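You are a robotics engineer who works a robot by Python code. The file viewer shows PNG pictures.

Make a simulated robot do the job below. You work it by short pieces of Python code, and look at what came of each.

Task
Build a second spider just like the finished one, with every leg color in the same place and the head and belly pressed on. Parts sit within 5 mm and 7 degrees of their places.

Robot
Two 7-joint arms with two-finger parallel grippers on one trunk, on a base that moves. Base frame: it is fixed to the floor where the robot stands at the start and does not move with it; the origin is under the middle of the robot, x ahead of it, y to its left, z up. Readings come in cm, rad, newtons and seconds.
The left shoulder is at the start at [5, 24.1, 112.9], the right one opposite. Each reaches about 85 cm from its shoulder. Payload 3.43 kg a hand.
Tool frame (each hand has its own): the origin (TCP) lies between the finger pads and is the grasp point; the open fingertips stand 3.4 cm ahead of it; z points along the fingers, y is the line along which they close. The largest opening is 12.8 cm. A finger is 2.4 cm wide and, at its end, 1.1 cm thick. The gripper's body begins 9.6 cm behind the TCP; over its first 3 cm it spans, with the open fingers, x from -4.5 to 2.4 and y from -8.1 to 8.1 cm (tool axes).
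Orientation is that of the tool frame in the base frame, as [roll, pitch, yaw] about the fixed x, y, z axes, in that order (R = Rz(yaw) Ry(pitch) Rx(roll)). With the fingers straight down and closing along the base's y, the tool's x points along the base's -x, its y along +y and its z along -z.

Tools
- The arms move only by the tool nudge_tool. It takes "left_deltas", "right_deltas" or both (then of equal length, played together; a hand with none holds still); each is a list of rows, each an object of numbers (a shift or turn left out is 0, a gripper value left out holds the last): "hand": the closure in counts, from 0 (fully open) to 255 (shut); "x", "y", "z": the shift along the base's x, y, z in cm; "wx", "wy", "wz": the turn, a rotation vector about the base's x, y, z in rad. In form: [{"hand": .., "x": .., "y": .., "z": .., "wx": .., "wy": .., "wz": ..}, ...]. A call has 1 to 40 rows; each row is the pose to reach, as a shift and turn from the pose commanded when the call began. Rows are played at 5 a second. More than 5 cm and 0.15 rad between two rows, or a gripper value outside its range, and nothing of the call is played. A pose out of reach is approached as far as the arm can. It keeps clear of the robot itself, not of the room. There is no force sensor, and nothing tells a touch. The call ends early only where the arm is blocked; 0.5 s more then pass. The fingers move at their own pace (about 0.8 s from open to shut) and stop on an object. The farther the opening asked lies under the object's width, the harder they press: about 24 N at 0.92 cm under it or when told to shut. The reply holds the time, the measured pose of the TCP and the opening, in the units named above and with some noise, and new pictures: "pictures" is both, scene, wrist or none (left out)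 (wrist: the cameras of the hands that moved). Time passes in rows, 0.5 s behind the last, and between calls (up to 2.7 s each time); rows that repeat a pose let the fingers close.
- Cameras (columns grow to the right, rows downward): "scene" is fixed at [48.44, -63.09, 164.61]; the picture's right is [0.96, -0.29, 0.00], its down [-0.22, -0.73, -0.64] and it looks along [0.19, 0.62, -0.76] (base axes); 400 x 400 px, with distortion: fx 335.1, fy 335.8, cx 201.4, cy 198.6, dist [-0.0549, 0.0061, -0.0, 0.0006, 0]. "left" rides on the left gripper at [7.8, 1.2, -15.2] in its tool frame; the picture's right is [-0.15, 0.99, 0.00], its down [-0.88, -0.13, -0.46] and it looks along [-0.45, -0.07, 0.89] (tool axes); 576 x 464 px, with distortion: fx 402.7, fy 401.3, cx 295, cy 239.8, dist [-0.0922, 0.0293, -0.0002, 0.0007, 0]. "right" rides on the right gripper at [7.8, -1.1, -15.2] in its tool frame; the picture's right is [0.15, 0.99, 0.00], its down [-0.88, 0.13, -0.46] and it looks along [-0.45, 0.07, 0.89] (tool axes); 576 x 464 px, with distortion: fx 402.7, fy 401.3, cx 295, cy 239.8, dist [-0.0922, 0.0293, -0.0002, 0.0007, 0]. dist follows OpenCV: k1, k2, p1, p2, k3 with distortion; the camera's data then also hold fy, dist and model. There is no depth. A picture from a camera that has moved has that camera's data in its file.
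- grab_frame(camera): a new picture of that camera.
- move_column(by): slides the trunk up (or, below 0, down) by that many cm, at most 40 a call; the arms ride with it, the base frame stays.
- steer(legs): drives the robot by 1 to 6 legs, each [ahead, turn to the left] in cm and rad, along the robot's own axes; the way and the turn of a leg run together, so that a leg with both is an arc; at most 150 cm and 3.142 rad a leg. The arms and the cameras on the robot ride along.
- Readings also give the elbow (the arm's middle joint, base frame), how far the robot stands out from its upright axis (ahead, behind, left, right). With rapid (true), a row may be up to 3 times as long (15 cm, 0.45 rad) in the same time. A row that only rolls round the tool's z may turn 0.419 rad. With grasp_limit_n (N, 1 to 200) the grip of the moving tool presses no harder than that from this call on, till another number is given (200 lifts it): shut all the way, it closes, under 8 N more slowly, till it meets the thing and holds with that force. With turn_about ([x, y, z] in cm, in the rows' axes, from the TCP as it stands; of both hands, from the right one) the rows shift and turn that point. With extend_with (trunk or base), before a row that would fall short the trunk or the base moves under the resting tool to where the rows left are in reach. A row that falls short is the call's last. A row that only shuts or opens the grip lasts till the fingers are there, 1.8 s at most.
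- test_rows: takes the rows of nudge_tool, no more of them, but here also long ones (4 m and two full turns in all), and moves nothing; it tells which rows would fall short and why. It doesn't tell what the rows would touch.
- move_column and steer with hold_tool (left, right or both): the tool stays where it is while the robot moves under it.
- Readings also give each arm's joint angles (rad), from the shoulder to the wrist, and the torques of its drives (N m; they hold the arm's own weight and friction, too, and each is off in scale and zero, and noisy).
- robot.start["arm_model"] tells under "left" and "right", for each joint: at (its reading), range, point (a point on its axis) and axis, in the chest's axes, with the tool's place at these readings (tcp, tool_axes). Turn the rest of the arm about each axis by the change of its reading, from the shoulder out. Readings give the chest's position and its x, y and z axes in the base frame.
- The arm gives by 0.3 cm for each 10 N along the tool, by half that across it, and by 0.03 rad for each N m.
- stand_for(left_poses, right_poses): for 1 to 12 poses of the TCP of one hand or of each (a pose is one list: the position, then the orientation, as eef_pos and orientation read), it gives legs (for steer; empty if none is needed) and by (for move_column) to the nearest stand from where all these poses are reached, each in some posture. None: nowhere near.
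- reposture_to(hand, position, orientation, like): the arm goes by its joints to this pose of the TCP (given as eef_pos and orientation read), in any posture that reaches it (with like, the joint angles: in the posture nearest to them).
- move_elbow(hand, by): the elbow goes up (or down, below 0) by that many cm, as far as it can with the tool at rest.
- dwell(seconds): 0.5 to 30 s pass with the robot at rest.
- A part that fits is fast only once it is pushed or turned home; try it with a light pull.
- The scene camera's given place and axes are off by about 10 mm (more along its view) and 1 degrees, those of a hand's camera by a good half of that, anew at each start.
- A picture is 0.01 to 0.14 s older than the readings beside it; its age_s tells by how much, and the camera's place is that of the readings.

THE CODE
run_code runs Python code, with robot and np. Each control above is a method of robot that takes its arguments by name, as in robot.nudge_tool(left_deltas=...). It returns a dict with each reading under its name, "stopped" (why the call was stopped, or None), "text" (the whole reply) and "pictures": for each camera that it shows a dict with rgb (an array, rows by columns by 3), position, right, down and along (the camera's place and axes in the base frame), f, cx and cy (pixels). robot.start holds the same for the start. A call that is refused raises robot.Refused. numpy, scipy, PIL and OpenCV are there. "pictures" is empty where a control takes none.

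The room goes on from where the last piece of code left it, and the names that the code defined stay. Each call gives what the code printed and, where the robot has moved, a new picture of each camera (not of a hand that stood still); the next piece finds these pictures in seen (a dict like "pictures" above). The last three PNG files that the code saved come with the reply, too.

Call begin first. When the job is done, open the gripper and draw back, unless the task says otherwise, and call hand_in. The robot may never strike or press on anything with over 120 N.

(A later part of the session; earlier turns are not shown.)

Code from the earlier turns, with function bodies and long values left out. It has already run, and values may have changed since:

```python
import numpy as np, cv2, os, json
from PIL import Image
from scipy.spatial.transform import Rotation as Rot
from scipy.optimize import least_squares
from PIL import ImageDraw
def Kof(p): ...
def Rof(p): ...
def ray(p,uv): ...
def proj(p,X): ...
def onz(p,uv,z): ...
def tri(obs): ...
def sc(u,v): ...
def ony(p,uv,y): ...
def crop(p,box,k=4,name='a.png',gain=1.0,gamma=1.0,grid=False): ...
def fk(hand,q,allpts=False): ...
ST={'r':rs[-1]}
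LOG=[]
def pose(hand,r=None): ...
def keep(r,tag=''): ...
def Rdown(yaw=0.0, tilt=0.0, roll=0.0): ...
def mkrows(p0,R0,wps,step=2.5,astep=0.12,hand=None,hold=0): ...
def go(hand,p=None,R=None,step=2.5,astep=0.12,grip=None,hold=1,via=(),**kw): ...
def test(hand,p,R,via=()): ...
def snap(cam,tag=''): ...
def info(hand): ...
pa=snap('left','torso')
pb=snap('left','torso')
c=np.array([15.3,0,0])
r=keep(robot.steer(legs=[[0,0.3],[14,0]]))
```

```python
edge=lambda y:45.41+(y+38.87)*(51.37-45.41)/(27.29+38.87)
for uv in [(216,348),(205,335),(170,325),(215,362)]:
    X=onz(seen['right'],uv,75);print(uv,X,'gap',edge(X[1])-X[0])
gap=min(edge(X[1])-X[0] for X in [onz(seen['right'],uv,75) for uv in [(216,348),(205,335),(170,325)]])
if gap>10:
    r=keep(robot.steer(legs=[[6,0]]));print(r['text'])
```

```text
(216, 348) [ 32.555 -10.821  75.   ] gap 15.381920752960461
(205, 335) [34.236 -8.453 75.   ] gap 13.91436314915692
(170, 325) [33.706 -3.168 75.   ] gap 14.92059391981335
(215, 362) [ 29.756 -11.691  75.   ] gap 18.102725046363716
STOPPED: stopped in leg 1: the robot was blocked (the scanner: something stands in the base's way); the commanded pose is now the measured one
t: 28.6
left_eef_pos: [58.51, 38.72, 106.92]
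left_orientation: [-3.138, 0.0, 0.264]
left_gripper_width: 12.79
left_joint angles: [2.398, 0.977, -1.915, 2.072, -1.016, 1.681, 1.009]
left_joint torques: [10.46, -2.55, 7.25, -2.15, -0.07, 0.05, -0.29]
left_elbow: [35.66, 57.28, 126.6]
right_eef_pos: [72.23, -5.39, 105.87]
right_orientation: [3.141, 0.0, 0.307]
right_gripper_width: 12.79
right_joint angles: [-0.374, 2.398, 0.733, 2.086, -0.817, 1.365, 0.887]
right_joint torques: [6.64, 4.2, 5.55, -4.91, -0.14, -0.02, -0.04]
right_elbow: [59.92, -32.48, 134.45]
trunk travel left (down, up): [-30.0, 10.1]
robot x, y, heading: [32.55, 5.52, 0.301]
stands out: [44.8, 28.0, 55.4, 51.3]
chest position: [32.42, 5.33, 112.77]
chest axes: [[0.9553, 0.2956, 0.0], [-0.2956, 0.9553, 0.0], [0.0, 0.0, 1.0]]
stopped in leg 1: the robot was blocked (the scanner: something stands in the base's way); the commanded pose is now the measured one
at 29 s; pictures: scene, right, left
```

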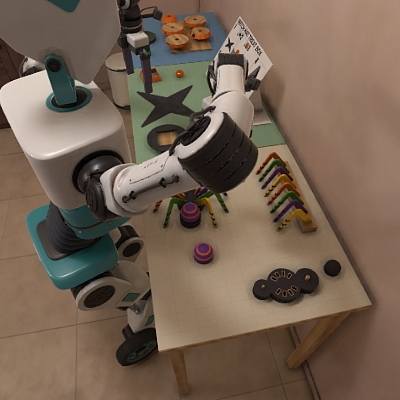

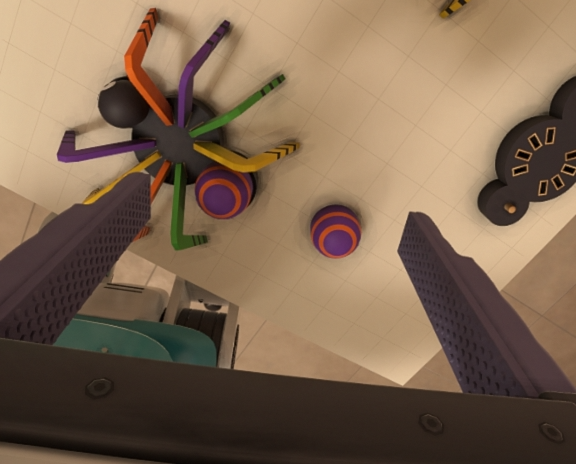

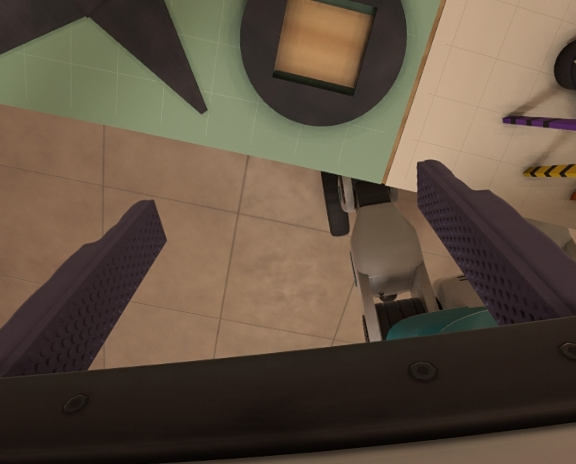

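```python
PI=np.pi
print(test('right',[85,-31,95],Rdown(PI)))
go('right',[85,-31,95],Rdown(PI));info('right');p=snap('right','body');
go('right',[83,-31,89],Rdown(PI));info('right');p=snap('right','body');
crop(p,(130,20,450,300),4,'a.png',gamma=0.7,grid=True)
```

```text
every row is in reach
right [84.97, -31.05, 95.07] [3.141, 0.004, 0.003] w 12.79 q [-0.323, 1.861, 0.258, 1.681, -1.306, 1.471, 0.478] elbow [57.63, -43.1, 121.23] chest [32.54, 5.38, 113.11]
right [82.99, -30.89, 89.13] [3.14, -0.004, -0.005] w 12.79 q [-0.271, 1.723, 0.14, 1.791, -1.457, 1.407, 0.546] elbow [56.31, -44.61, 117.43] chest [32.54, 5.42, 113.11]
at 33 s; pictures: scene, right, a.png
```

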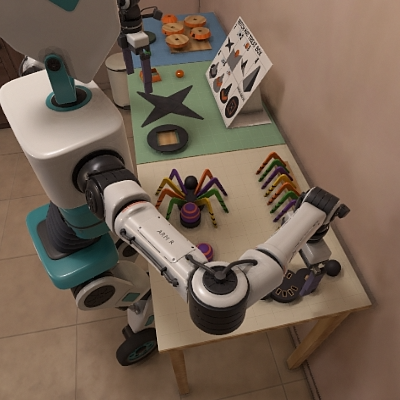

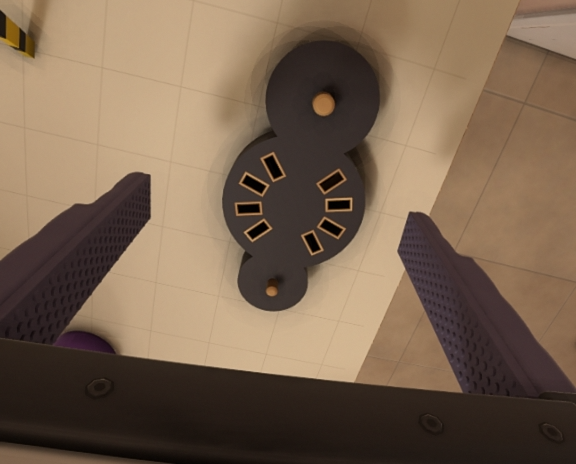

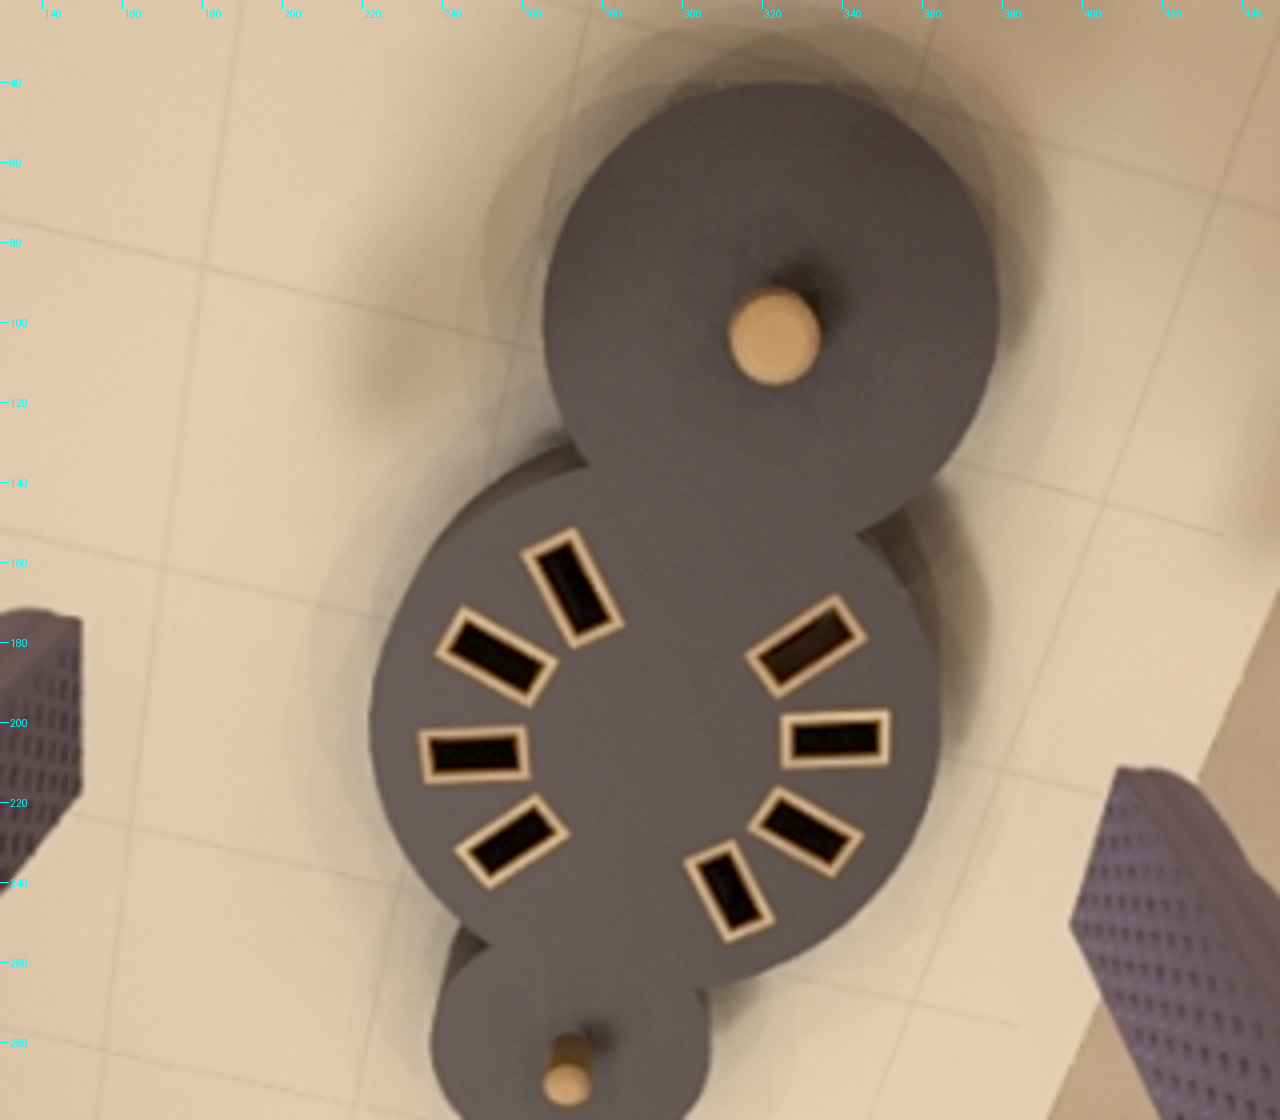

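```python
CAM={'right':np.array([7.8,-1.1,-15.2]),'left':np.array([7.8,1.2,-15.2])}
def lookpose(target,yaw,tilt,dist,ang=0.33,hand='right'):
    # TCP pose that has the target at 'ang' rad from the tool axis, 'dist' from the camera
    R=Rdown(yaw,tilt)
    d=np.array([-np.sin(ang),0,np.cos(ang)])*dist
    c=CAM[hand].copy();c[1]=0
    return np.array(target)-R@(c+d),R
B0=np.array([82,-31,80.])
plan=[(PI-0.8,0,26),(PI-1.6,0,26),(PI-2.3,0,26),(PI-1.6,0.3,27),(PI-0.8,-0.3,30),(PI,-0.35,27),(PI,0,36),(PI+0.8,-0.2,27),(PI+1.6,0,26),(PI+2.3,0,26),(PI+1.6,0.3,28),(PI+1.6,-0.3,30),(PI+0.8,0.15,27)]
for y,t,d in plan:
    p,R=lookpose(B0,y,t,d)
    tx=test('right',p,R)
    if 'every row' not in tx: print('skip',y,t,tx);continue
    go('right',p,R,hold=3);snap('right','body');info('right')
ims=[Image.fromarray(p['rgb']).resize((384,309)) for p in LOG if p['tag']=='body']
M=Image.new('RGB',(384*4,309*4))
for i,I in enumerate(ims): M.paste(I,(i%4*384,i//4*309))
M.save('a.png')
```

```text
right [82.53, -31.36, 89.26] [3.141, 0.003, -0.796] w 12.79 q [-0.14, 1.637, 0.075, 1.799, -1.518, 1.494, 1.33] elbow [56.0, -45.27, 115.23] chest [32.52, 5.34, 113.15]
right [81.97, -31.81, 89.43] [-3.14, 0.0, -1.607] w 12.79 q [-0.127, 1.487, 0.209, 1.824, -1.632, 1.67, 2.142] elbow [55.08, -45.27, 110.2] chest [32.52, 5.36, 112.57]
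right [81.52, -31.4, 89.38] [3.139, -0.001, -2.297] w 12.79 q [-0.113, 1.461, 0.215, 1.84, -1.648, 1.698, 2.845] elbow [55.24, -45.15, 109.32] chest [32.51, 5.36, 112.57]
right [81.86, -35.0, 89.74] [-3.139, 0.3, -1.6] w 12.79 q [-0.255, 1.265, 0.555, 1.604, -1.567, 1.785, 1.841] elbow [53.06, -44.67, 104.36] chest [32.55, 5.31, 112.81]
right [80.58, -29.5, 93.05] [3.142, -0.303, -0.803] w 12.79 q [-0.309, 1.485, 0.456, 2.157, -1.864, 1.756, 1.604] elbow [54.55, -45.43, 110.41] chest [32.54, 5.32, 112.81]
right [79.28, -31.05, 90.03] [3.136, -0.349, 0.007] w 12.79 q [-0.501, 1.047, 0.785, 2.222, -2.016, 1.712, 0.51] elbow [47.19, -44.27, 100.38] chest [32.52, 5.25, 113.13]
right [85.74, -31.01, 98.96] [-3.134, 0.002, -0.004] w 12.79 q [-0.435, 1.84, 0.524, 1.607, -1.318, 1.634, 0.471] elbow [58.46, -42.95, 120.17] chest [32.51, 5.33, 112.59]
right [81.28, -31.71, 90.21] [3.133, -0.201, 0.805] w 12.79 q [-0.389, 1.232, 0.658, 1.913, -1.731, 1.71, -0.356] elbow [50.96, -44.85, 104.26] chest [32.46, 5.39, 113.19]
right [82.08, -30.4, 89.39] [-3.137, 0.001, 1.597] w 12.79 q [-0.382, 1.614, 0.363, 1.829, -1.534, 1.545, -1.023] elbow [56.01, -45.3, 113.74] chest [32.54, 5.41, 112.6]
right [81.57, -30.51, 89.47] [-3.141, -0.001, 2.302] w 12.79 q [-0.335, 1.562, 0.356, 1.852, -1.573, 1.593, -1.723] elbow [55.27, -45.48, 112.29] chest [32.53, 5.41, 112.6]
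right [82.01, -26.46, 90.26] [3.136, 0.298, 1.602] w 12.79 q [-0.644, 1.998, 0.44, 1.962, -1.541, 1.447, -0.681] elbow [61.89, -39.87, 122.74] chest [32.4, 5.38, 112.85]
right [81.87, -33.07, 93.29] [-3.14, -0.3, 1.6] w 12.79 q [-0.258, 1.367, 0.553, 1.63, -1.459, 1.789, -1.272] elbow [53.62, -45.37, 107.58] chest [32.4, 5.37, 112.85]
right [83.79, -29.26, 90.01] [-3.139, 0.154, 0.793] w 12.79 q [-0.602, 1.974, 0.356, 1.698, -1.299, 1.41, -0.216] elbow [60.95, -40.76, 121.81] chest [32.48, 5.34, 112.44]
at 60 s; pictures: scene, right, a.png
```

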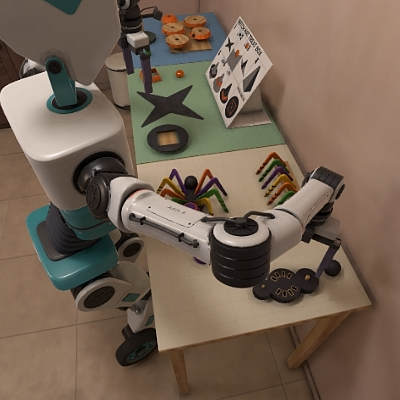

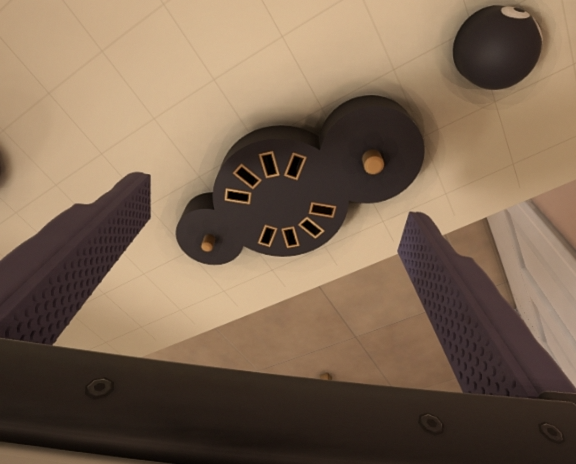

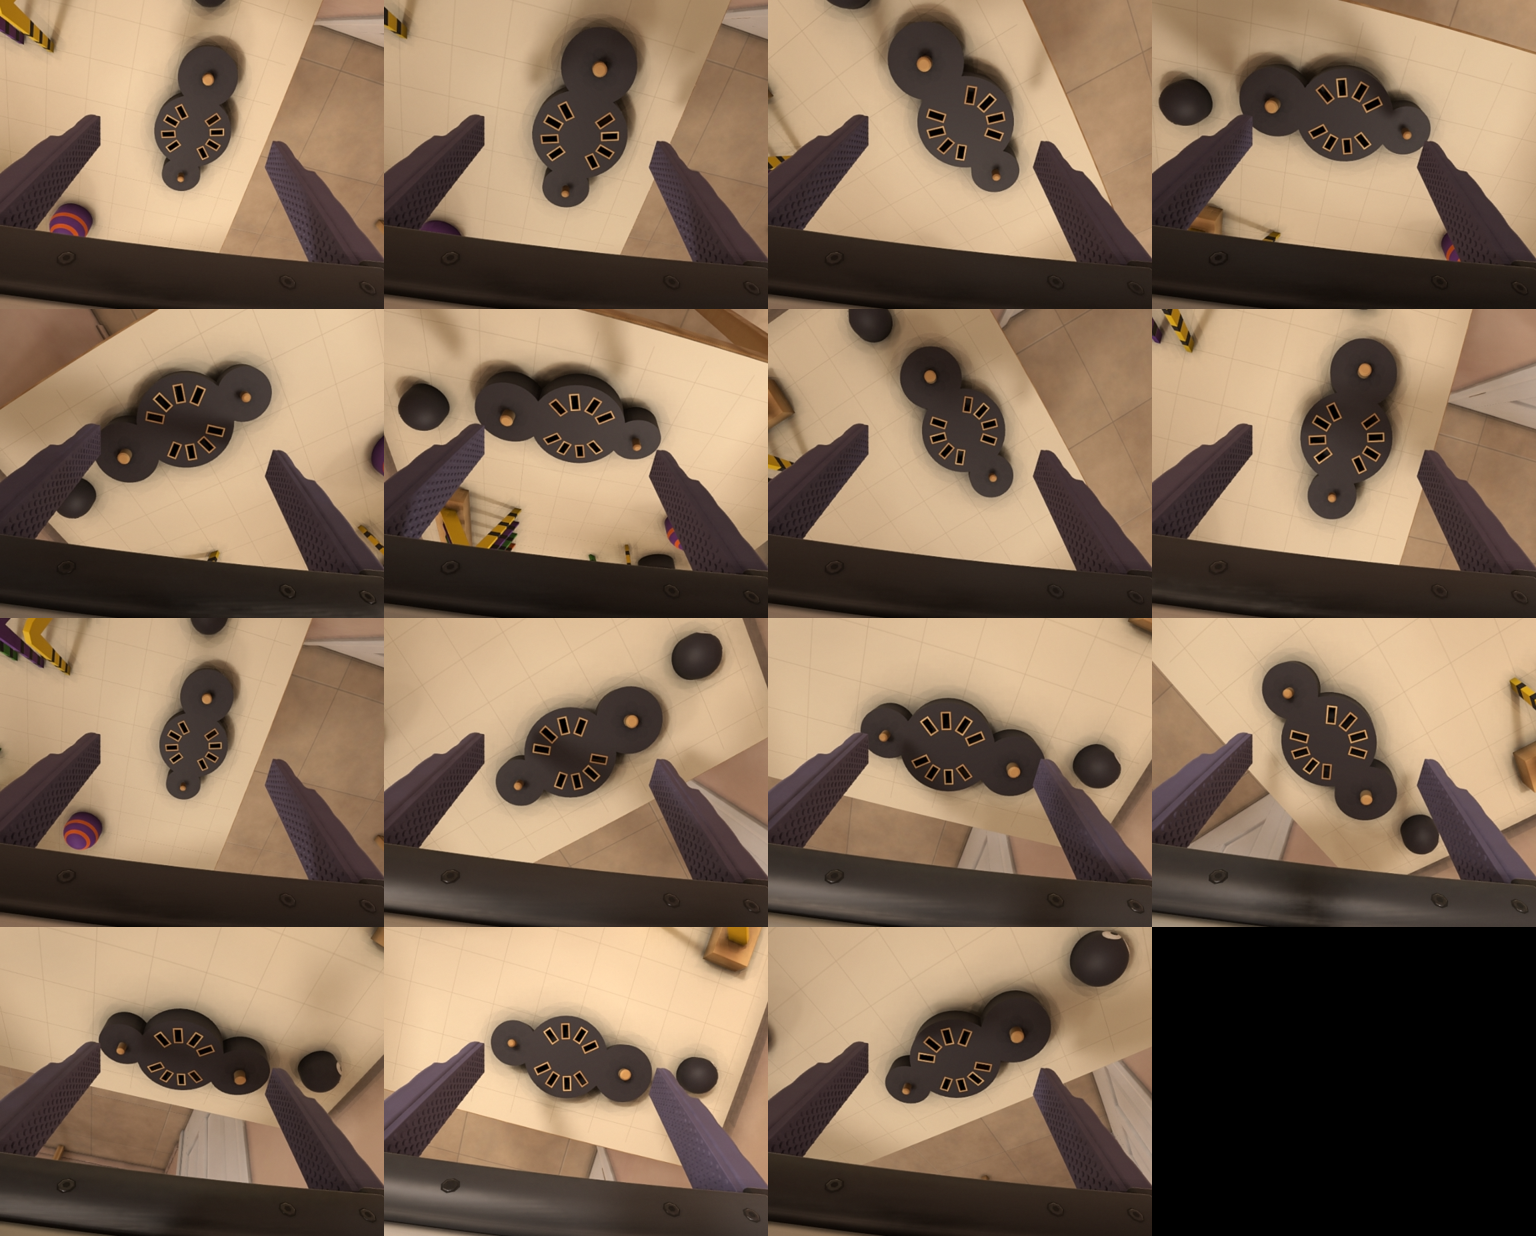

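```python
from scipy import ndimage as ndi
def slots_in(p,K=4):
    c=proj(p,[82,-31,80]);x0=max(0,int(c[0])-100);y0=max(0,int(c[1])-100)
    im=p['rgb'][y0:y0+200,x0:x0+200]
    up=cv2.resize(im,None,fx=K,fy=K,interpolation=cv2.INTER_CUBIC).astype(float)
    rb=up[...,0]
    cc=((c-[x0,y0])*K).astype(int)
    base=np.median(rb[cc[1]-20:cc[1]+20,cc[0]-20:cc[0]+20])
    m=rb>base+35
    lab,n=ndi.label(m);out=[]
    for i in range(1,n+1):
        b=lab==i
        if not 30*K*K<b.sum()<400*K*K: continue
        f=ndi.binary_fill_holes(b)
        if f.sum()-b.sum()<15*K*K: continue
        cs,_=cv2.findContours(f.astype(np.uint8),cv2.RETR_EXTERNAL,cv2.CHAIN_APPROX_NONE)
        ct=(cs[0][:,0,:]+.5)/K-.5+[x0,y0]
        W=onz(p,ct,80.)[:,:2]
        M=cv2.moments((W*100).astype(np.float32));cen=np.array([M['m10'],M['m01']])/M['m00']/100
        out.append(dict(uv=proj(p,[*cen,80.]),ct=ct,W=cen))
    return out
V=[p for p in LOG if p['tag']=='body']
for p in V:
    o=slots_in(p)
    if len(o)==8:
        cen=np.mean([x['W'] for x in o],0)
        o.sort(key=lambda x:np.arctan2(*(x['W']-cen)[::-1])%(2*PI))
        p['slots']=o
        print(p['id'],cen)
    else: print(p['id'],len(o))
```

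```text
8 [ 80.999 -31.145]
9 [ 80.942 -31.234]
10 [ 81.733 -31.166]
11 [ 82.271 -31.556]
12 [ 82.394 -32.244]
13 [ 82.214 -31.333]
14 [ 81.839 -31.285]
15 [ 81.09  -31.214]
16 [ 80.879 -31.224]
17 [ 80.688 -31.731]
18 [ 80.718 -32.499]
19 [ 81.103 -32.99 ]
20 [ 80.696 -32.831]
21 [ 80.566 -32.334]
22 [ 80.441 -31.781]
at 60 s; pictures: none, as the robot has not moved
```

```python
def nominal(p):
    Rt=p['Rt'];return Rt.T@(p['position']-p['tcp']),Rt.T@Rof(p).T
print(nominal(V[0]),nominal(V[5]))
C0={'right':np.mean([nominal(p)[0] for p in V],0)}
RC0={'right':Rot.from_matrix([nominal(p)[1] for p in V]).mean().as_matrix()}
VL=[p for p in LOG if p['cam']=='left']
C0['left']=np.mean([nominal(p)[0] for p in VL],0);RC0['left']=Rot.from_matrix([nominal(p)[1] for p in VL]).mean().as_matrix()
CAL={'right':np.zeros(7),'left':np.zeros(7)}
def cal(p,x=None):
    h=p['cam'];x=CAL[h] if x is None else x
    q=dict(p);q['position']=p['tcp']+p['Rt']@(C0[h]+x[:3])
    R=p['Rt']@RC0[h]@Rot.from_rotvec(x[3:6]).as_matrix()
    q['right'],q['down'],q['along']=R.T
    q['f']=402.7*(1+x[6]);q['fy']=401.3*(1+x[6])
    return q
def res(v,usef):
    x=np.r_[v[:6],v[6]*usef];S=np.c_[v[8:].reshape(8,2),np.full(8,v[7])]
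    return np.concatenate([(proj(cal(p,x),S)-np.array([o['uv'] for o in p['slots']])).ravel() for p in V]+[[v[6]*(1-usef)]])
for usef in (1,0):
    v0=np.r_[np.zeros(7),80,np.array([o['W'] for o in V[0]['slots']]).ravel()]
    f=least_squares(res,v0,args=(usef,));e=f.fun[:-1].reshape(len(V),8,2)
    print(f.x[:8],'rms',np.sqrt((e**2).mean()))
    print(e.mean(1).T)
S=f.x[8:].reshape(8,2);print(S,S.mean(0))
print(np.degrees(np.arctan2(*(S-S.mean(0)).T[::-1]))%360,np.linalg.norm(S-S.mean(0),axis=1))
print('within view rms',np.sqrt(((e-e.mean(1)[:,None])**2).mean()))
CAL['right']=np.r_[f.x[:6],0]
```

```text
(array([  7.923,  -1.197, -15.183]), array([[ 0.146, -0.88 , -0.451],
       [ 0.989,  0.129,  0.068],
       [-0.002, -0.457,  0.89 ]])) (array([  7.86 ,  -1.189, -15.063]), array([[ 0.148, -0.88 , -0.451],
       [ 0.989,  0.13 ,  0.069],
       [-0.002, -0.456,  0.89 ]]))
[ 0.33   0.978 -0.72  -0.001 -0.005  0.007 -0.066 80.541] rms 0.8620175796367338
[[-0.247 -0.575  1.564  1.099 -0.183 -0.817  0.623 -0.951  0.285  0.838  0.116 -0.723 -2.109  0.496  0.597]
 [-0.729 -1.583 -0.27   1.029 -0.125  0.268  1.614 -0.047 -0.438 -0.899  0.285  0.238  1.006  0.268 -0.619]]
[ 0.503  0.95  -1.285  0.009 -0.006  0.006  0.    80.501] rms 0.8705053678339826
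[[-0.321 -0.504  1.617  1.07  -0.207 -0.843  0.612 -0.968  0.34   0.834  0.123 -0.697 -2.267  0.577  0.643]
 [-0.592 -1.388 -0.341  1.129 -0.108  0.187  1.596 -0.161 -0.534 -0.85   0.228  0.194  0.998  0.306 -0.673]]
[[ 83.942 -30.233]
 [ 82.64  -29.133]
 [ 80.893 -28.925]
 [ 79.365 -29.697]
 [ 78.92  -33.54 ]
 [ 80.228 -34.642]
 [ 81.974 -34.845]
 [ 83.493 -34.071]] [ 81.432 -31.886]
[ 33.351  66.309 100.316 133.365 213.363 246.399 280.389 313.323] [3.005 3.007 3.009 3.01  3.008 3.008 3.009 3.004]
within view rms 0.11828961356939152
at 60 s; pictures: none, as the robot has not moved
```

```python
for p in LOG: 
    if p['cam']!='scene': print(p['id'],p['cam'],nominal(p)[0],p['age_s'])
C0={'left':nominal(LOG[0])[0],'right':nominal(LOG[1])[0]}
RC0={'left':nominal(LOG[0])[1],'right':nominal(LOG[1])[1]}
def fixpose(p):
    h=p['cam'];p.setdefault('tcp_r',p['tcp']);p.setdefault('Rt_r',p['Rt'])
    U,_,Vt=np.linalg.svd(Rof(p).T@RC0[h].T);p['Rt']=U@Vt;p['tcp']=p['position']-p['Rt']@C0[h]
for p in LOG:
    if p['cam']!='scene': fixpose(p)
for usef in (1,0):
    f=least_squares(res,v0,args=(usef,));e=f.fun[:-1].reshape(len(V),8,2)
    print(f.x[:8],'rms',np.sqrt((e**2).mean()))
    print(e.mean(1).T)
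S=f.x[8:].reshape(8,2);print(S,S.mean(0))
CAL['right']=np.r_[f.x[:6],0]
p=cal(V[7])
I=crop(p,(100,150,460,290),4,None,gamma=0.7,grid=True);d=ImageDraw.Draw(I)
for sx in(-1.2,1.2):
    for sy in(-6.4,6.4):
        for pp,col in((p,'red'),(V[7],'blue')):
            u=(proj(pp,p['tcp']+p['Rt']@[sx,sy,3.4])-[100,150]+.5)*4;d.ellipse([u[0]-3,u[1]-3,u[0]+3,u[1]+3],fill=col)
I.save('a.png')
```

```text
0 left [  7.888   1.244 -15.161] 0.032
1 right [  7.711  -1.262 -15.002] 0.033
3 left [  7.904   1.016 -15.211] 0.043
4 left [  7.766   1.156 -15.192] 0.038
5 left [  7.813   1.252 -15.206] 0.032
6 left [  7.67    1.081 -15.404] 0.029
7 left [  7.696   1.056 -15.185] 0.042
8 right [  7.923  -1.197 -15.183] 0.038
9 right [  7.755  -1.015 -14.991] 0.035
10 right [  7.936  -0.868 -15.024] 0.047
11 right [  7.838  -1.059 -15.168] 0.042
12 right [  7.906  -1.271 -15.235] 0.037
13 right [  7.86   -1.189 -15.063] 0.032
14 right [  7.791  -1.027 -15.05 ] 0.026
15 right [  7.763  -1.01  -15.176] 0.021
16 right [  7.856  -1.056 -15.108] 0.05
17 right [  7.759  -0.926 -15.103] 0.045
18 right [  7.653  -1.05  -15.333] 0.04
19 right [  7.675  -1.359 -15.232] 0.036
20 right [  7.642  -1.249 -15.169] 0.031
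21 right [  7.594  -1.154 -15.161] 0.027
22 right [  7.781  -1.066 -15.201] 0.021
[ 0.685  0.705 -1.122 -0.013  0.008 -0.002 -0.088 80.585] rms 0.6210607542767967
[[ 0.698 -0.296 -0.028  0.264  0.723 -0.738 -0.21   0.168 -0.401 -0.717 -1.099  0.939 -0.521  0.361  0.85 ]
 [ 0.206 -1.172  0.827 -0.635 -0.06  -0.028  0.574 -0.751 -0.512  0.211  0.331  0.038 -0.372  0.439  0.912]]
[ 0.987  0.653 -2.054  0.001  0.006 -0.005  0.    80.531] rms 0.6452294487899863
[[ 0.667 -0.189 -0.058  0.185  0.753 -0.77  -0.268  0.222 -0.368 -0.81  -1.167  1.06  -0.629  0.441  0.923]
 [ 0.44  -0.925  0.79  -0.593 -0.029 -0.146  0.484 -0.929 -0.643  0.332  0.268 -0.031 -0.461  0.498  0.943]]
[[ 83.979 -30.35 ]
 [ 82.621 -29.233]
 [ 80.815 -29.044]
 [ 79.248 -29.862]
 [ 78.842 -33.835]
 [ 80.208 -34.953]
 [ 82.013 -35.137]
 [ 83.569 -34.316]] [ 81.412 -32.091]
at 60 s; pictures: a.png
```

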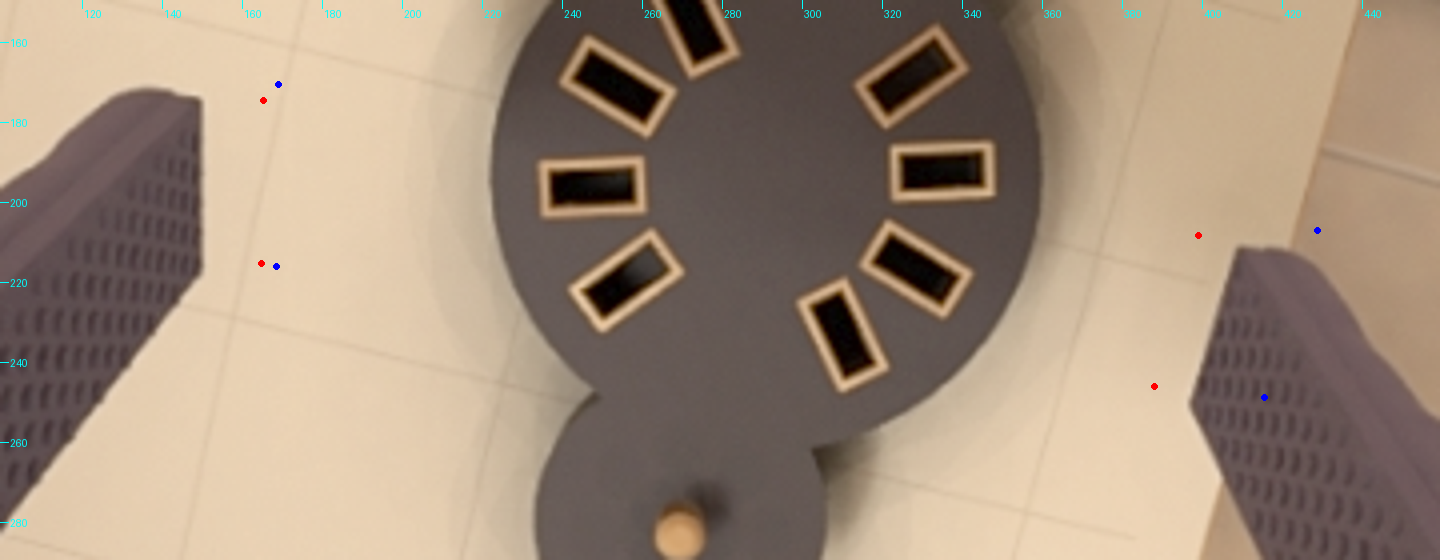

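```python
def grip(hand,val,n=3,**kw):
    return keep(robot.nudge_tool(**{hand+'_deltas':[dict(hand=val)]*n},**kw))
_snap=snap
def snap(cam,tag=''):
    p=_snap(cam,tag)
    if cam!='scene': fixpose(p)
    return p
go('right',[72,-30,92],Rdown(PI,0),hold=2)
G=[]
for v in [0,80,160,210,235,255]:
    grip('right',v);p=snap('right','fing');G.append(p);print(v,p['w'],p['tcp'],p['tcp_r'])
M=Image.new('RGB',(1280,6*240))
for i,p in enumerate(G): M.paste(crop(p,(120,165,440,265),4,None,gamma=0.6,grid=True).crop((0,0,1280,400)).resize((1280,400)),(0,0)) if False else None
for k in range(2):
    M=Image.new('RGB',(1280,1200))
    for i in range(3): M.paste(crop(G[3*k+i],(120,165,440,265),4,None,gamma=0.6,grid=True),(0,400*i))
    M.save('ab'[k]+'.png')
```

```text
0 12.79 [ 72.019 -30.336  92.228] [ 71.92 -29.99  92.03]
80 8.81 [ 72.023 -30.339  92.237] [ 71.93 -29.99  92.04]
160 4.8 [ 72.023 -30.338  92.237] [ 71.93 -29.99  92.04]
210 2.29 [ 72.023 -30.338  92.237] [ 71.93 -29.99  92.04]
235 1.03 [ 72.023 -30.338  92.237] [ 71.93 -29.99  92.04]
255 0.0 [ 72.023 -30.338  92.237] [ 71.93 -29.99  92.04]
at 69 s; pictures: scene, right, a.png, b.png
```

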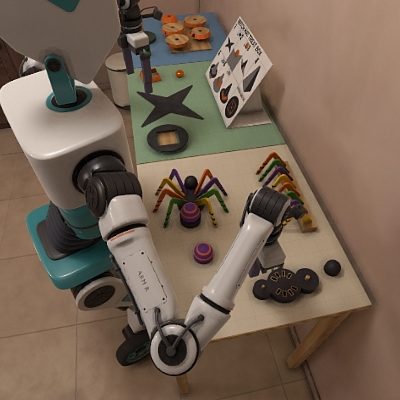

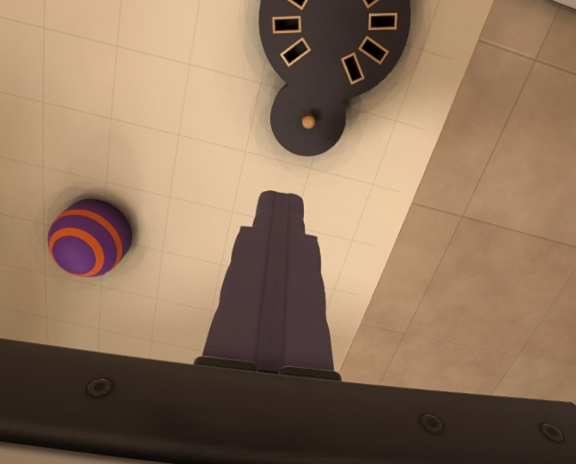

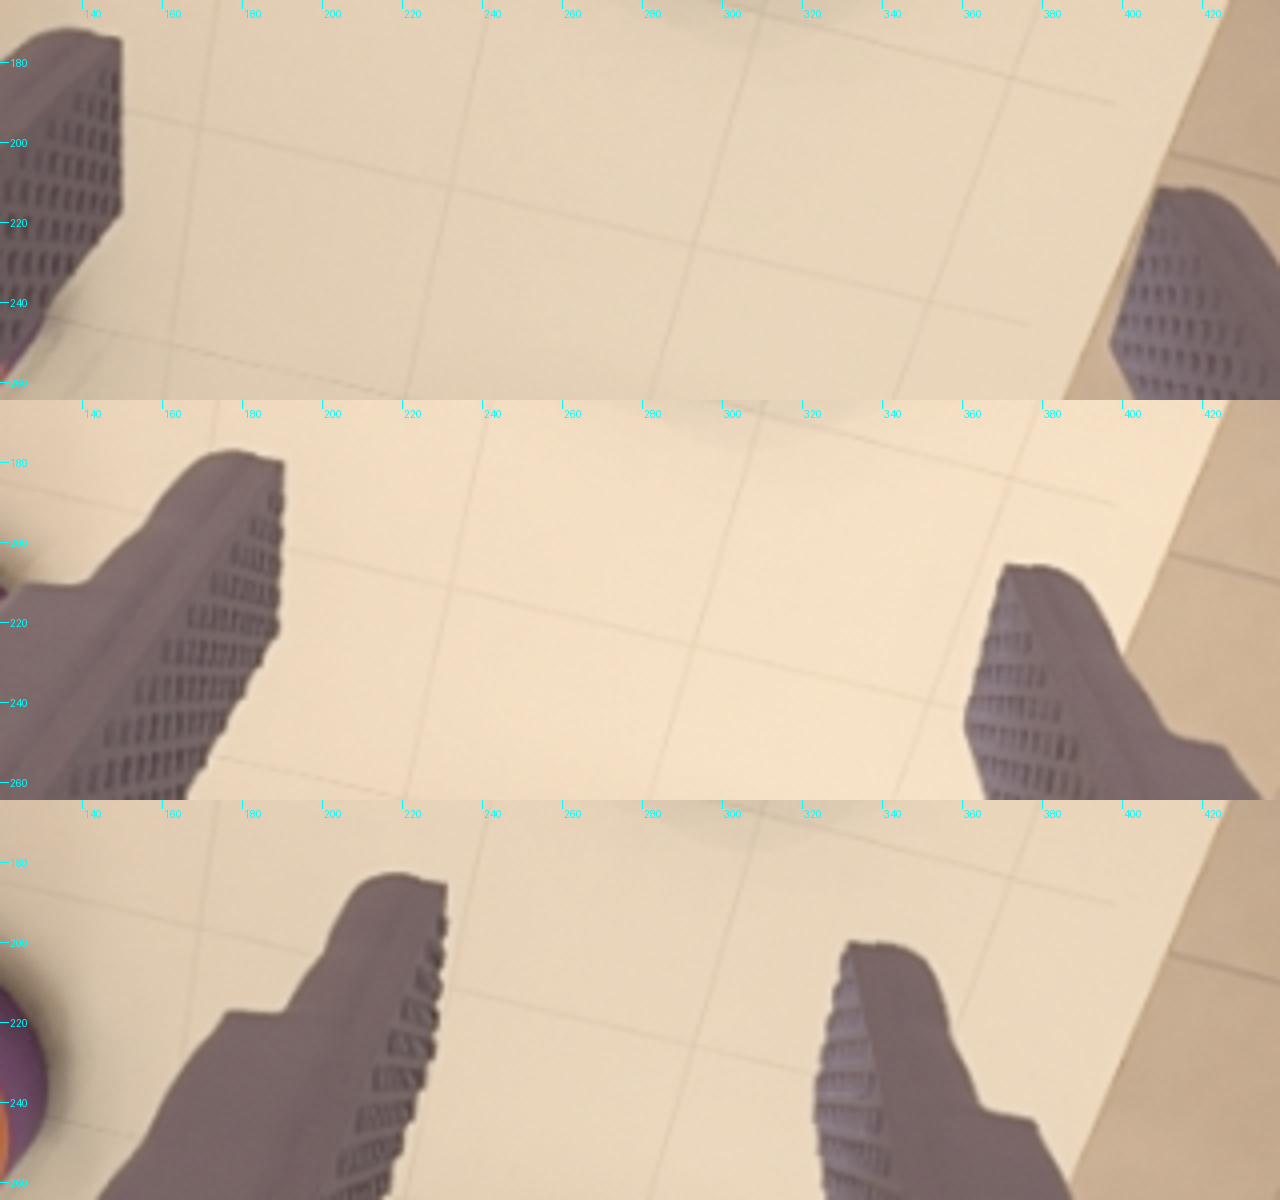

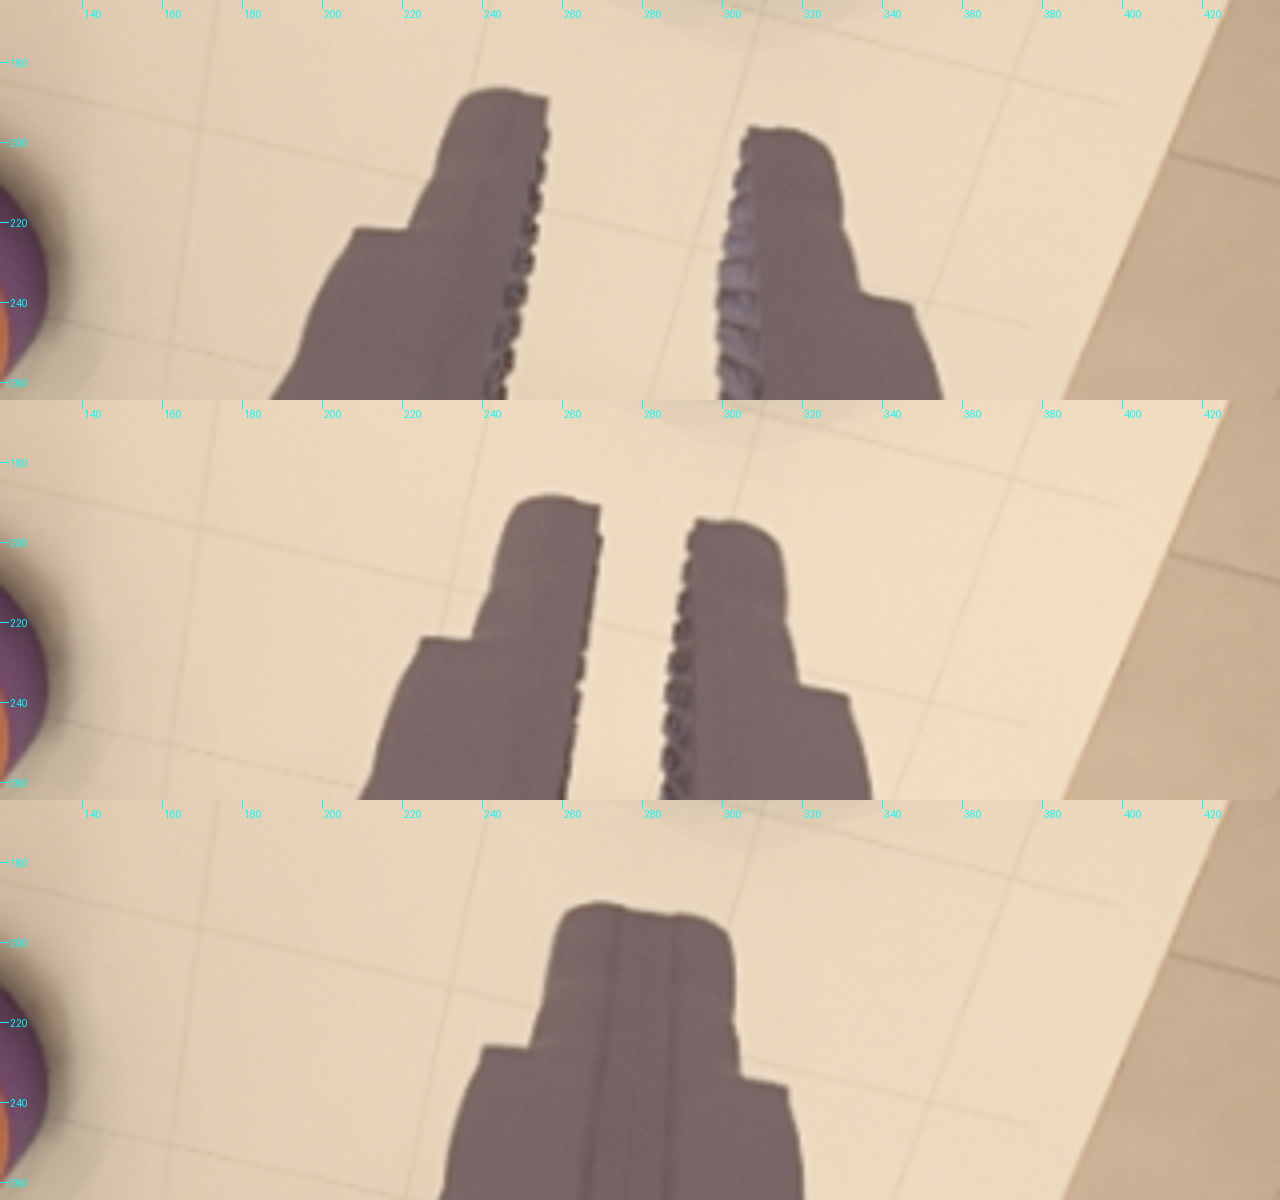

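```python
VR=[p for p in LOG if p['cam']=='right' and p['tag']!='fing']+[G[0]]
def nom_r(p): return p['Rt_r'].T@(p['position']-p['tcp_r']),p['Rt_r'].T@Rof(p).T
C0['right']=np.mean([nom_r(p)[0] for p in VR],0);RC0['right']=Rot.from_matrix([nom_r(p)[1] for p in VR]).mean().as_matrix()
print(C0['right'],np.std([nom_r(p)[0] for p in VR],0))
print(np.array([Rot.from_matrix(nom_r(p)[1]@RC0['right'].T).as_rotvec() for p in VR]).std(0))
C0['left']=np.mean([nom_r(p)[0] for p in VL],0);RC0['left']=Rot.from_matrix([nom_r(p)[1] for p in VL]).mean().as_matrix()
for p in LOG:
    if p['cam']!='scene': fixpose(p)
chest=np.array([32.5,5.35,112.85]);Rch=Rot.from_euler('z',0.3).as_matrix()
for p in V:
    T,R=fk('right',p['q']);p['tcp_f']=chest+Rch@T;p['Rt_f']=Rch@R
    print(p['id'],p['tcp']-p['tcp_f'],p['tcp_r']-p['tcp_f'],Rot.from_matrix(p['Rt']@p['Rt_f'].T).as_rotvec()*1000,Rot.from_matrix(p['Rt_r']@p['Rt_f'].T).as_rotvec()*1000)
def fit(src,extra=False):
    VV=[]
    for p in V:
        q=dict(p)
        if src=='avg': q['tcp']=(p['tcp']+p['tcp_r'])/2;q['Rt']=Rot.from_matrix([p['Rt'],p['Rt_r']]).mean().as_matrix()
        else: q['tcp']=p['tcp'+src];q['Rt']=p['Rt'+src]
        VV.append(q)
    def res(v):
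        x=np.r_[v[:6],0];S=np.c_[v[7:].reshape(8,2),np.full(8,v[6])]
        return np.concatenate([(proj(cal(p,x),S)-np.array([o['uv'] for o in p['slots']])).ravel() for p in VV])
    f=least_squares(res,np.r_[np.zeros(6),80,np.array([o['W'] for o in V[0]['slots']]).ravel()])
    S=f.x[7:].reshape(8,2)
    print(src,f.x[:7],np.sqrt((f.fun**2).mean()),S.mean(0),np.linalg.norm(S-S.mean(0),axis=1).mean())
for src in ['','_r','_f','avg']: fit(src)
```

```text
[  7.78   -1.1   -15.141] [0.098 0.133 0.09 ]
[0.001 0.001 0.001]
8 [0.067 0.03  0.216] [-0.072 -0.036  0.171] [0.347 0.371 0.221] [2.753 0.163 0.862]
9 [-0.063 -0.098  0.07 ] [-0.034  0.006  0.217] [-1.376 -0.92   0.839] [-1.315 -1.355 -1.428]
10 [ 0.066 -0.09   0.241] [0.107 0.171 0.36 ] [ 0.307 -1.653  0.545] [-0.498 -0.672  0.764]
11 [ 0.075 -0.133 -0.243] [ 0.128 -0.073 -0.268] [ 0.278 -1.005  0.104] [ 0.504 -0.932 -1.186]
12 [ 0.068 -0.2   -0.229] [ 0.022  0.031 -0.314] [-1.31   0.935  0.781] [0.065 0.806 1.432]
13 [ 0.027 -0.106 -0.058] [-0.021 -0.045  0.042] [-1.445  0.049 -0.55 ] [-1.201 -1.431 -2.321]
14 [ 0.09  -0.139 -0.106] [ 0.131 -0.025 -0.022] [-2.89  -0.763 -0.499] [-0.683 -1.692 -0.136]
15 [-0.037 -0.072  0.399] [ 0.021 -0.001  0.369] [ 1.81  -1.19  -0.008] [ 0.465 -3.102 -1.564]
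16 [-0.062 -0.109 -0.334] [-0.122 -0.043 -0.31 ] [ 0.549  0.681 -2.299] [ 1.893 -0.336 -2.507]
17 [ 0.03  -0.152  0.247] [-0.078 -0.018  0.284] [ 0.376 -0.417 -0.069] [ 0.693 -0.845  0.403]
18 [ 0.024 -0.081 -0.083] [-0.023  0.021 -0.263] [-0.329  0.838  0.669] [-1.88   0.278  0.539]
19 [-0.153 -0.229 -0.136] [-0.029  0.039 -0.232] [-0.325  0.936 -0.674] [0.276 1.285 0.702]
20 [-0.021 -0.19   0.089] [ 0.141 -0.015 -0.022] [-2.369  1.077 -0.858] [ 1.457  0.19  -0.335]
21 [-0.127 -0.086  0.073] [-0.05   0.072  0.115] [ 1.783  2.398 -0.303] [0.067 1.026 1.952]
22 [-0.051  0.026 -0.368] [-0.085  0.028 -0.418] [ 1.754  1.341 -1.011] [1.275 2.21  0.26 ]
 [ 0.989  0.65  -2.053  0.001  0.006 -0.005 80.531] 0.6452811371659576 [ 81.412 -32.091] 3.1038950392635485
_r [ 0.505  0.951 -1.291  0.009 -0.006  0.006 80.501] 0.8705053678580371 [ 81.432 -31.886] 3.007429581693633
_f [ 1.631  0.648 -4.054  0.004  0.002  0.003 80.54 ] 0.8278225230461282 [ 81.38  -32.007] 3.323898698401555
avg [ 0.409  0.83  -0.773  0.006 -0.001  0.002 80.496] 0.549815815479604 [ 81.442 -31.957] 2.9546866378967196
at 69 s; pictures: none, as the robot has not moved
```

```python
def fixpose(p):
    h=p['cam'];p.setdefault('tcp_r',p['tcp']);p.setdefault('Rt_r',p['Rt'])
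    U,_,Vt=np.linalg.svd(Rof(p).T@RC0[h].T);Rc=U@Vt;tc=p['position']-Rc@C0[h]
    p['tcp']=(tc+p['tcp_r'])/2;p['Rt']=Rot.from_matrix([Rc,p['Rt_r']]).mean().as_matrix()
for p in LOG:
    if p['cam']!='scene': fixpose(p)
FO=[(12.79,1,(149.6,174),(409,211)),(8.81,1,(190.2,179.6),(370.3,205.2)),(4.8,1,(230.8,185.2),(331.2,199.4)),(2.29,1,(256.2,188.6),(306.2,195.7)),(1.03,1,(269.2,190.5),(293.2,193.8)),(12.79,-1,(149.7,217),(396.8,250)),(8.81,-1,(188.8,222),(360.3,245))]
TP=dict(G[0]);TP['tcp']=np.zeros(3);TP['Rt']=np.eye(3)
def res(v):
    x=np.r_[v[:6],0];S=np.c_[v[11:].reshape(8,2),np.full(8,v[6])]
    r=[(proj(cal(p,x),S)-np.array([o['uv'] for o in p['slots']])) for p in V]
    r=[np.r_[(a-a.mean(0)).ravel()/0.15,a.mean(0)/0.7] for a in r]
    xf,hw,zf,dl=v[7:11];tp=cal(TP,x)
    for w,sg,a,b in FO:
        r.append((proj(tp,[[xf+sg*hw,-w/2-dl,zf],[xf+sg*hw,w/2+dl,zf]])-[a,b]).ravel()/(0.4 if sg>0 else 1))
    r.append([xf/0.05,(hw-1.15)/0.1,(zf-3.4)/0.07,dl/0.2])
    return np.concatenate(r)
f=least_squares(res,np.r_[np.zeros(6),80,0,1.2,3.4,0,np.array([o['W'] for o in V[0]['slots']]).ravel()])
print(f.x[:11],np.sqrt((f.fun**2).mean()));print(np.sqrt(np.diag(np.linalg.inv(f.jac.T@f.jac)))[:11])
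print(f.fun[:15*18].reshape(15,18)[:,16:].T*0.7);print(f.fun[15*18:])
CAL['right']=np.r_[f.x[:6],0];ZB=f.x[6]
SL=f.x[11:].reshape(8,2);BC=SL.mean(0);print(BC,np.degrees(np.arctan2(*(SL-BC).T[::-1]))%360,np.linalg.norm(SL-BC,axis=1))
print('cam in tool',cal(TP)['position'])
grip('right',0)
for tgt,yaw,t,d in [([96,-12,82],PI,-0.3,28),([96,-2,82],PI,-0.35,28),([98,8,82],PI,-0.4,28),([95,-13,82],PI-1.57,0,28),([95,-13,82],PI-1.57,0.4,28)]:
    p,R=lookpose(tgt,yaw,t,d);print(p,p+R@CAM['right'],test('right',p,R,via=[([80,-25,97],pose('right')[1])]))
```

```text
[ 0.232  0.679 -0.216  0.005  0.005 -0.003 80.467  0.006  1.15   3.34   0.091] 0.5046927647246957
[0.045 0.031 0.076 0.002 0.001 0.001 0.05  0.028 0.014 0.06  0.01 ]
[[-0.219 -0.171  1.116  1.024  0.765 -0.444  0.029 -0.341 -0.505 -0.046 -0.359  0.637 -1.436  0.669  0.835]
 [ 0.049 -0.657  0.477  0.517 -0.012  0.027  1.262 -0.5   -0.791 -0.171  0.037 -0.109 -0.024  0.248  0.048]]
[-0.306  0.107 -1.314 -0.879 -0.5   -0.12   0.206 -0.366  0.141 -0.038 -0.222 -0.097  0.375  0.353 -0.12   0.21  -0.241  0.082  0.83   0.468  0.039
 -0.238 -0.164  0.102 -0.483 -0.038 -0.095  0.174  0.123 -0.    -0.861  0.456]
[ 81.45 -31.93] [ 34.018  66.979 100.999 134.047 214.021 247.073 281.076 314.012] [2.894 2.894 2.897 2.9   2.896 2.896 2.897 2.893]
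cam in tool [  8.012  -0.421 -15.356]
[ 93.88  -12.     93.161] [ 96.84  -10.9   109.987] every row is in reach
[93.325 -2.    93.041] [ 95.44   -0.9   109.994] every row is in reach
[94.776  8.    92.894] [ 96.042   9.1   109.931] right hand would fall short: row 11, 12 (row 11: joint 1, 2 at its end (1 is at the shoulder); short by 1.2 cm and 0.017 rad; another posture of the arm reaches the last pose; with extend_with the robot looks for a place from which the rows are in reach)
[ 95.001 -14.273  93.289] [ 96.107 -22.072 108.489] every row is in reach
[ 95.004 -18.569  91.902] [ 96.115 -31.671 102.865] every row is in reach
at 70 s; pictures: scene, right
```

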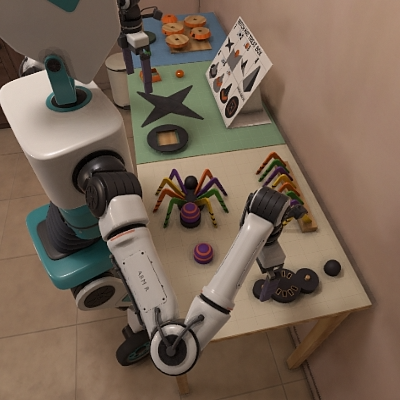

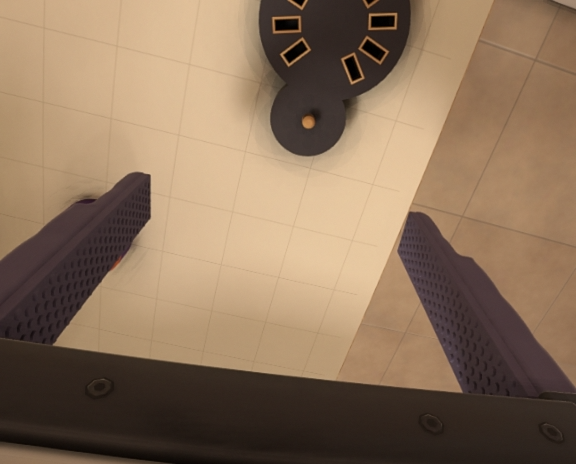

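```python
CMD={'right':(G[0]['tcp'].copy(),G[0]['Rt'].copy()),'left':pose('left')}
ERR={'right':[],'left':[]}
def go(hand,p=None,R=None,step=2.5,astep=0.12,grip=None,hold=2,via=(),**kw):
    p0,R0=CMD[hand]
    p=p0 if p is None else np.array(p,float);R=R0 if R is None else R
    rows=mkrows(p0,R0,list(via)+[(p,R)],step,astep,grip,hold)
    assert len(rows)<=40,len(rows)
    r=keep(robot.nudge_tool(**{hand+'_deltas':rows},**kw))
    p1,R1=pose(hand)
    e=Rot.from_matrix(R1@R.T).as_rotvec()
    if r.get('stopped'):
        CMD[hand]=(p1,R1);print(r['text']);raise RuntimeError('stopped')
    CMD[hand]=(p.copy(),R.copy())
    ERR[hand].append(np.r_[p1-p,e])
    if np.linalg.norm(p1-p)>0.35 or np.linalg.norm(e)>0.02: print('  off target',hand,p1-p,e)
    return r
def test(hand,p,R,via=()):
    p0,R0=CMD[hand]
    rows=mkrows(p0,R0,list(via)+[(p,R)],4.8,0.145)
    return robot.test_rows(**{hand+'_deltas':rows})['text']
def snap(cam,tag=''):
    p=_snap(cam,tag)
    if cam!='scene':
        fixpose(p);p['cmd']=CMD[cam];p['chest']=ST['r']['chest position'];p.update(cal(p)|{'raw':dict(position=p['position'])})
    return p
go('right',[80,-25,97])
RK=[]
for tgt,yaw,t,d in [([95,-13,82],PI-1.57,0.4,29),([95,-13,82],PI-1.57,0,28),([96,-12,82],PI,-0.3,28),([96,-4,82],PI,-0.35,28),([97,4,82],PI,-0.4,28)]:
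    p,R=lookpose(tgt,yaw,t,d)
    tx=test('right',p,R)
    if 'every row' not in tx: print('skip',tx);continue
    go('right',p,R);RK.append(snap('right','rack'));info('right')
print(np.array(ERR['right']))
crop(RK[0],(120,0,460,300),4,'a.png',grid=True,gamma=0.8);crop(RK[2],(80,0,420,300),4,'b.png',grid=True,gamma=0.8)
```

```text
right [94.99, -19.23, 92.68] [-3.139, 0.4, -1.573] w 12.78 q [-0.979, 2.136, 0.641, 1.236, -0.726, 1.196, 1.77] elbow [66.99, -35.8, 121.86] chest [32.48, 5.29, 113.01]
right [94.97, -14.26, 93.24] [-3.139, 0.001, -1.574] w 12.78 q [-0.92, 2.477, 0.52, 1.314, -0.885, 1.19, 2.115] elbow [70.18, -27.36, 126.76] chest [32.5, 5.27, 113.0]
right [93.93, -11.94, 93.24] [-3.135, -0.302, 0.001] w 12.78 q [-0.81, 2.334, 0.574, 1.721, -1.363, 0.965, 0.983] elbow [67.23, -31.89, 126.82] chest [32.5, 5.28, 112.96]
right [93.3, -3.9, 93.04] [-3.14, -0.347, -0.002] w 12.78 q [-0.906, 2.508, 0.696, 1.719, -1.426, 0.963, 1.216] elbow [69.97, -26.49, 127.42] chest [32.49, 5.3, 112.91]
skip right hand would fall short: row 2 (row 2: joint 1, 2 at its end (1 is at the shoulder); short by 1.1 cm and 0.0 rad; another posture of the arm reaches the last pose; with extend_with the robot looks for a place from which the rows are in reach)
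[[ 0.03   0.14  -0.03   0.005  0.005  0.   ]
 [-0.015  0.006  0.033 -0.    -0.002 -0.004]
 [-0.031  0.013 -0.049  0.001 -0.003 -0.004]
 [ 0.05   0.06   0.079  0.006 -0.002  0.003]
 [-0.025  0.1   -0.001  0.001  0.003 -0.001]]
at 81 s; pictures: scene, right, a.png, b.png
```

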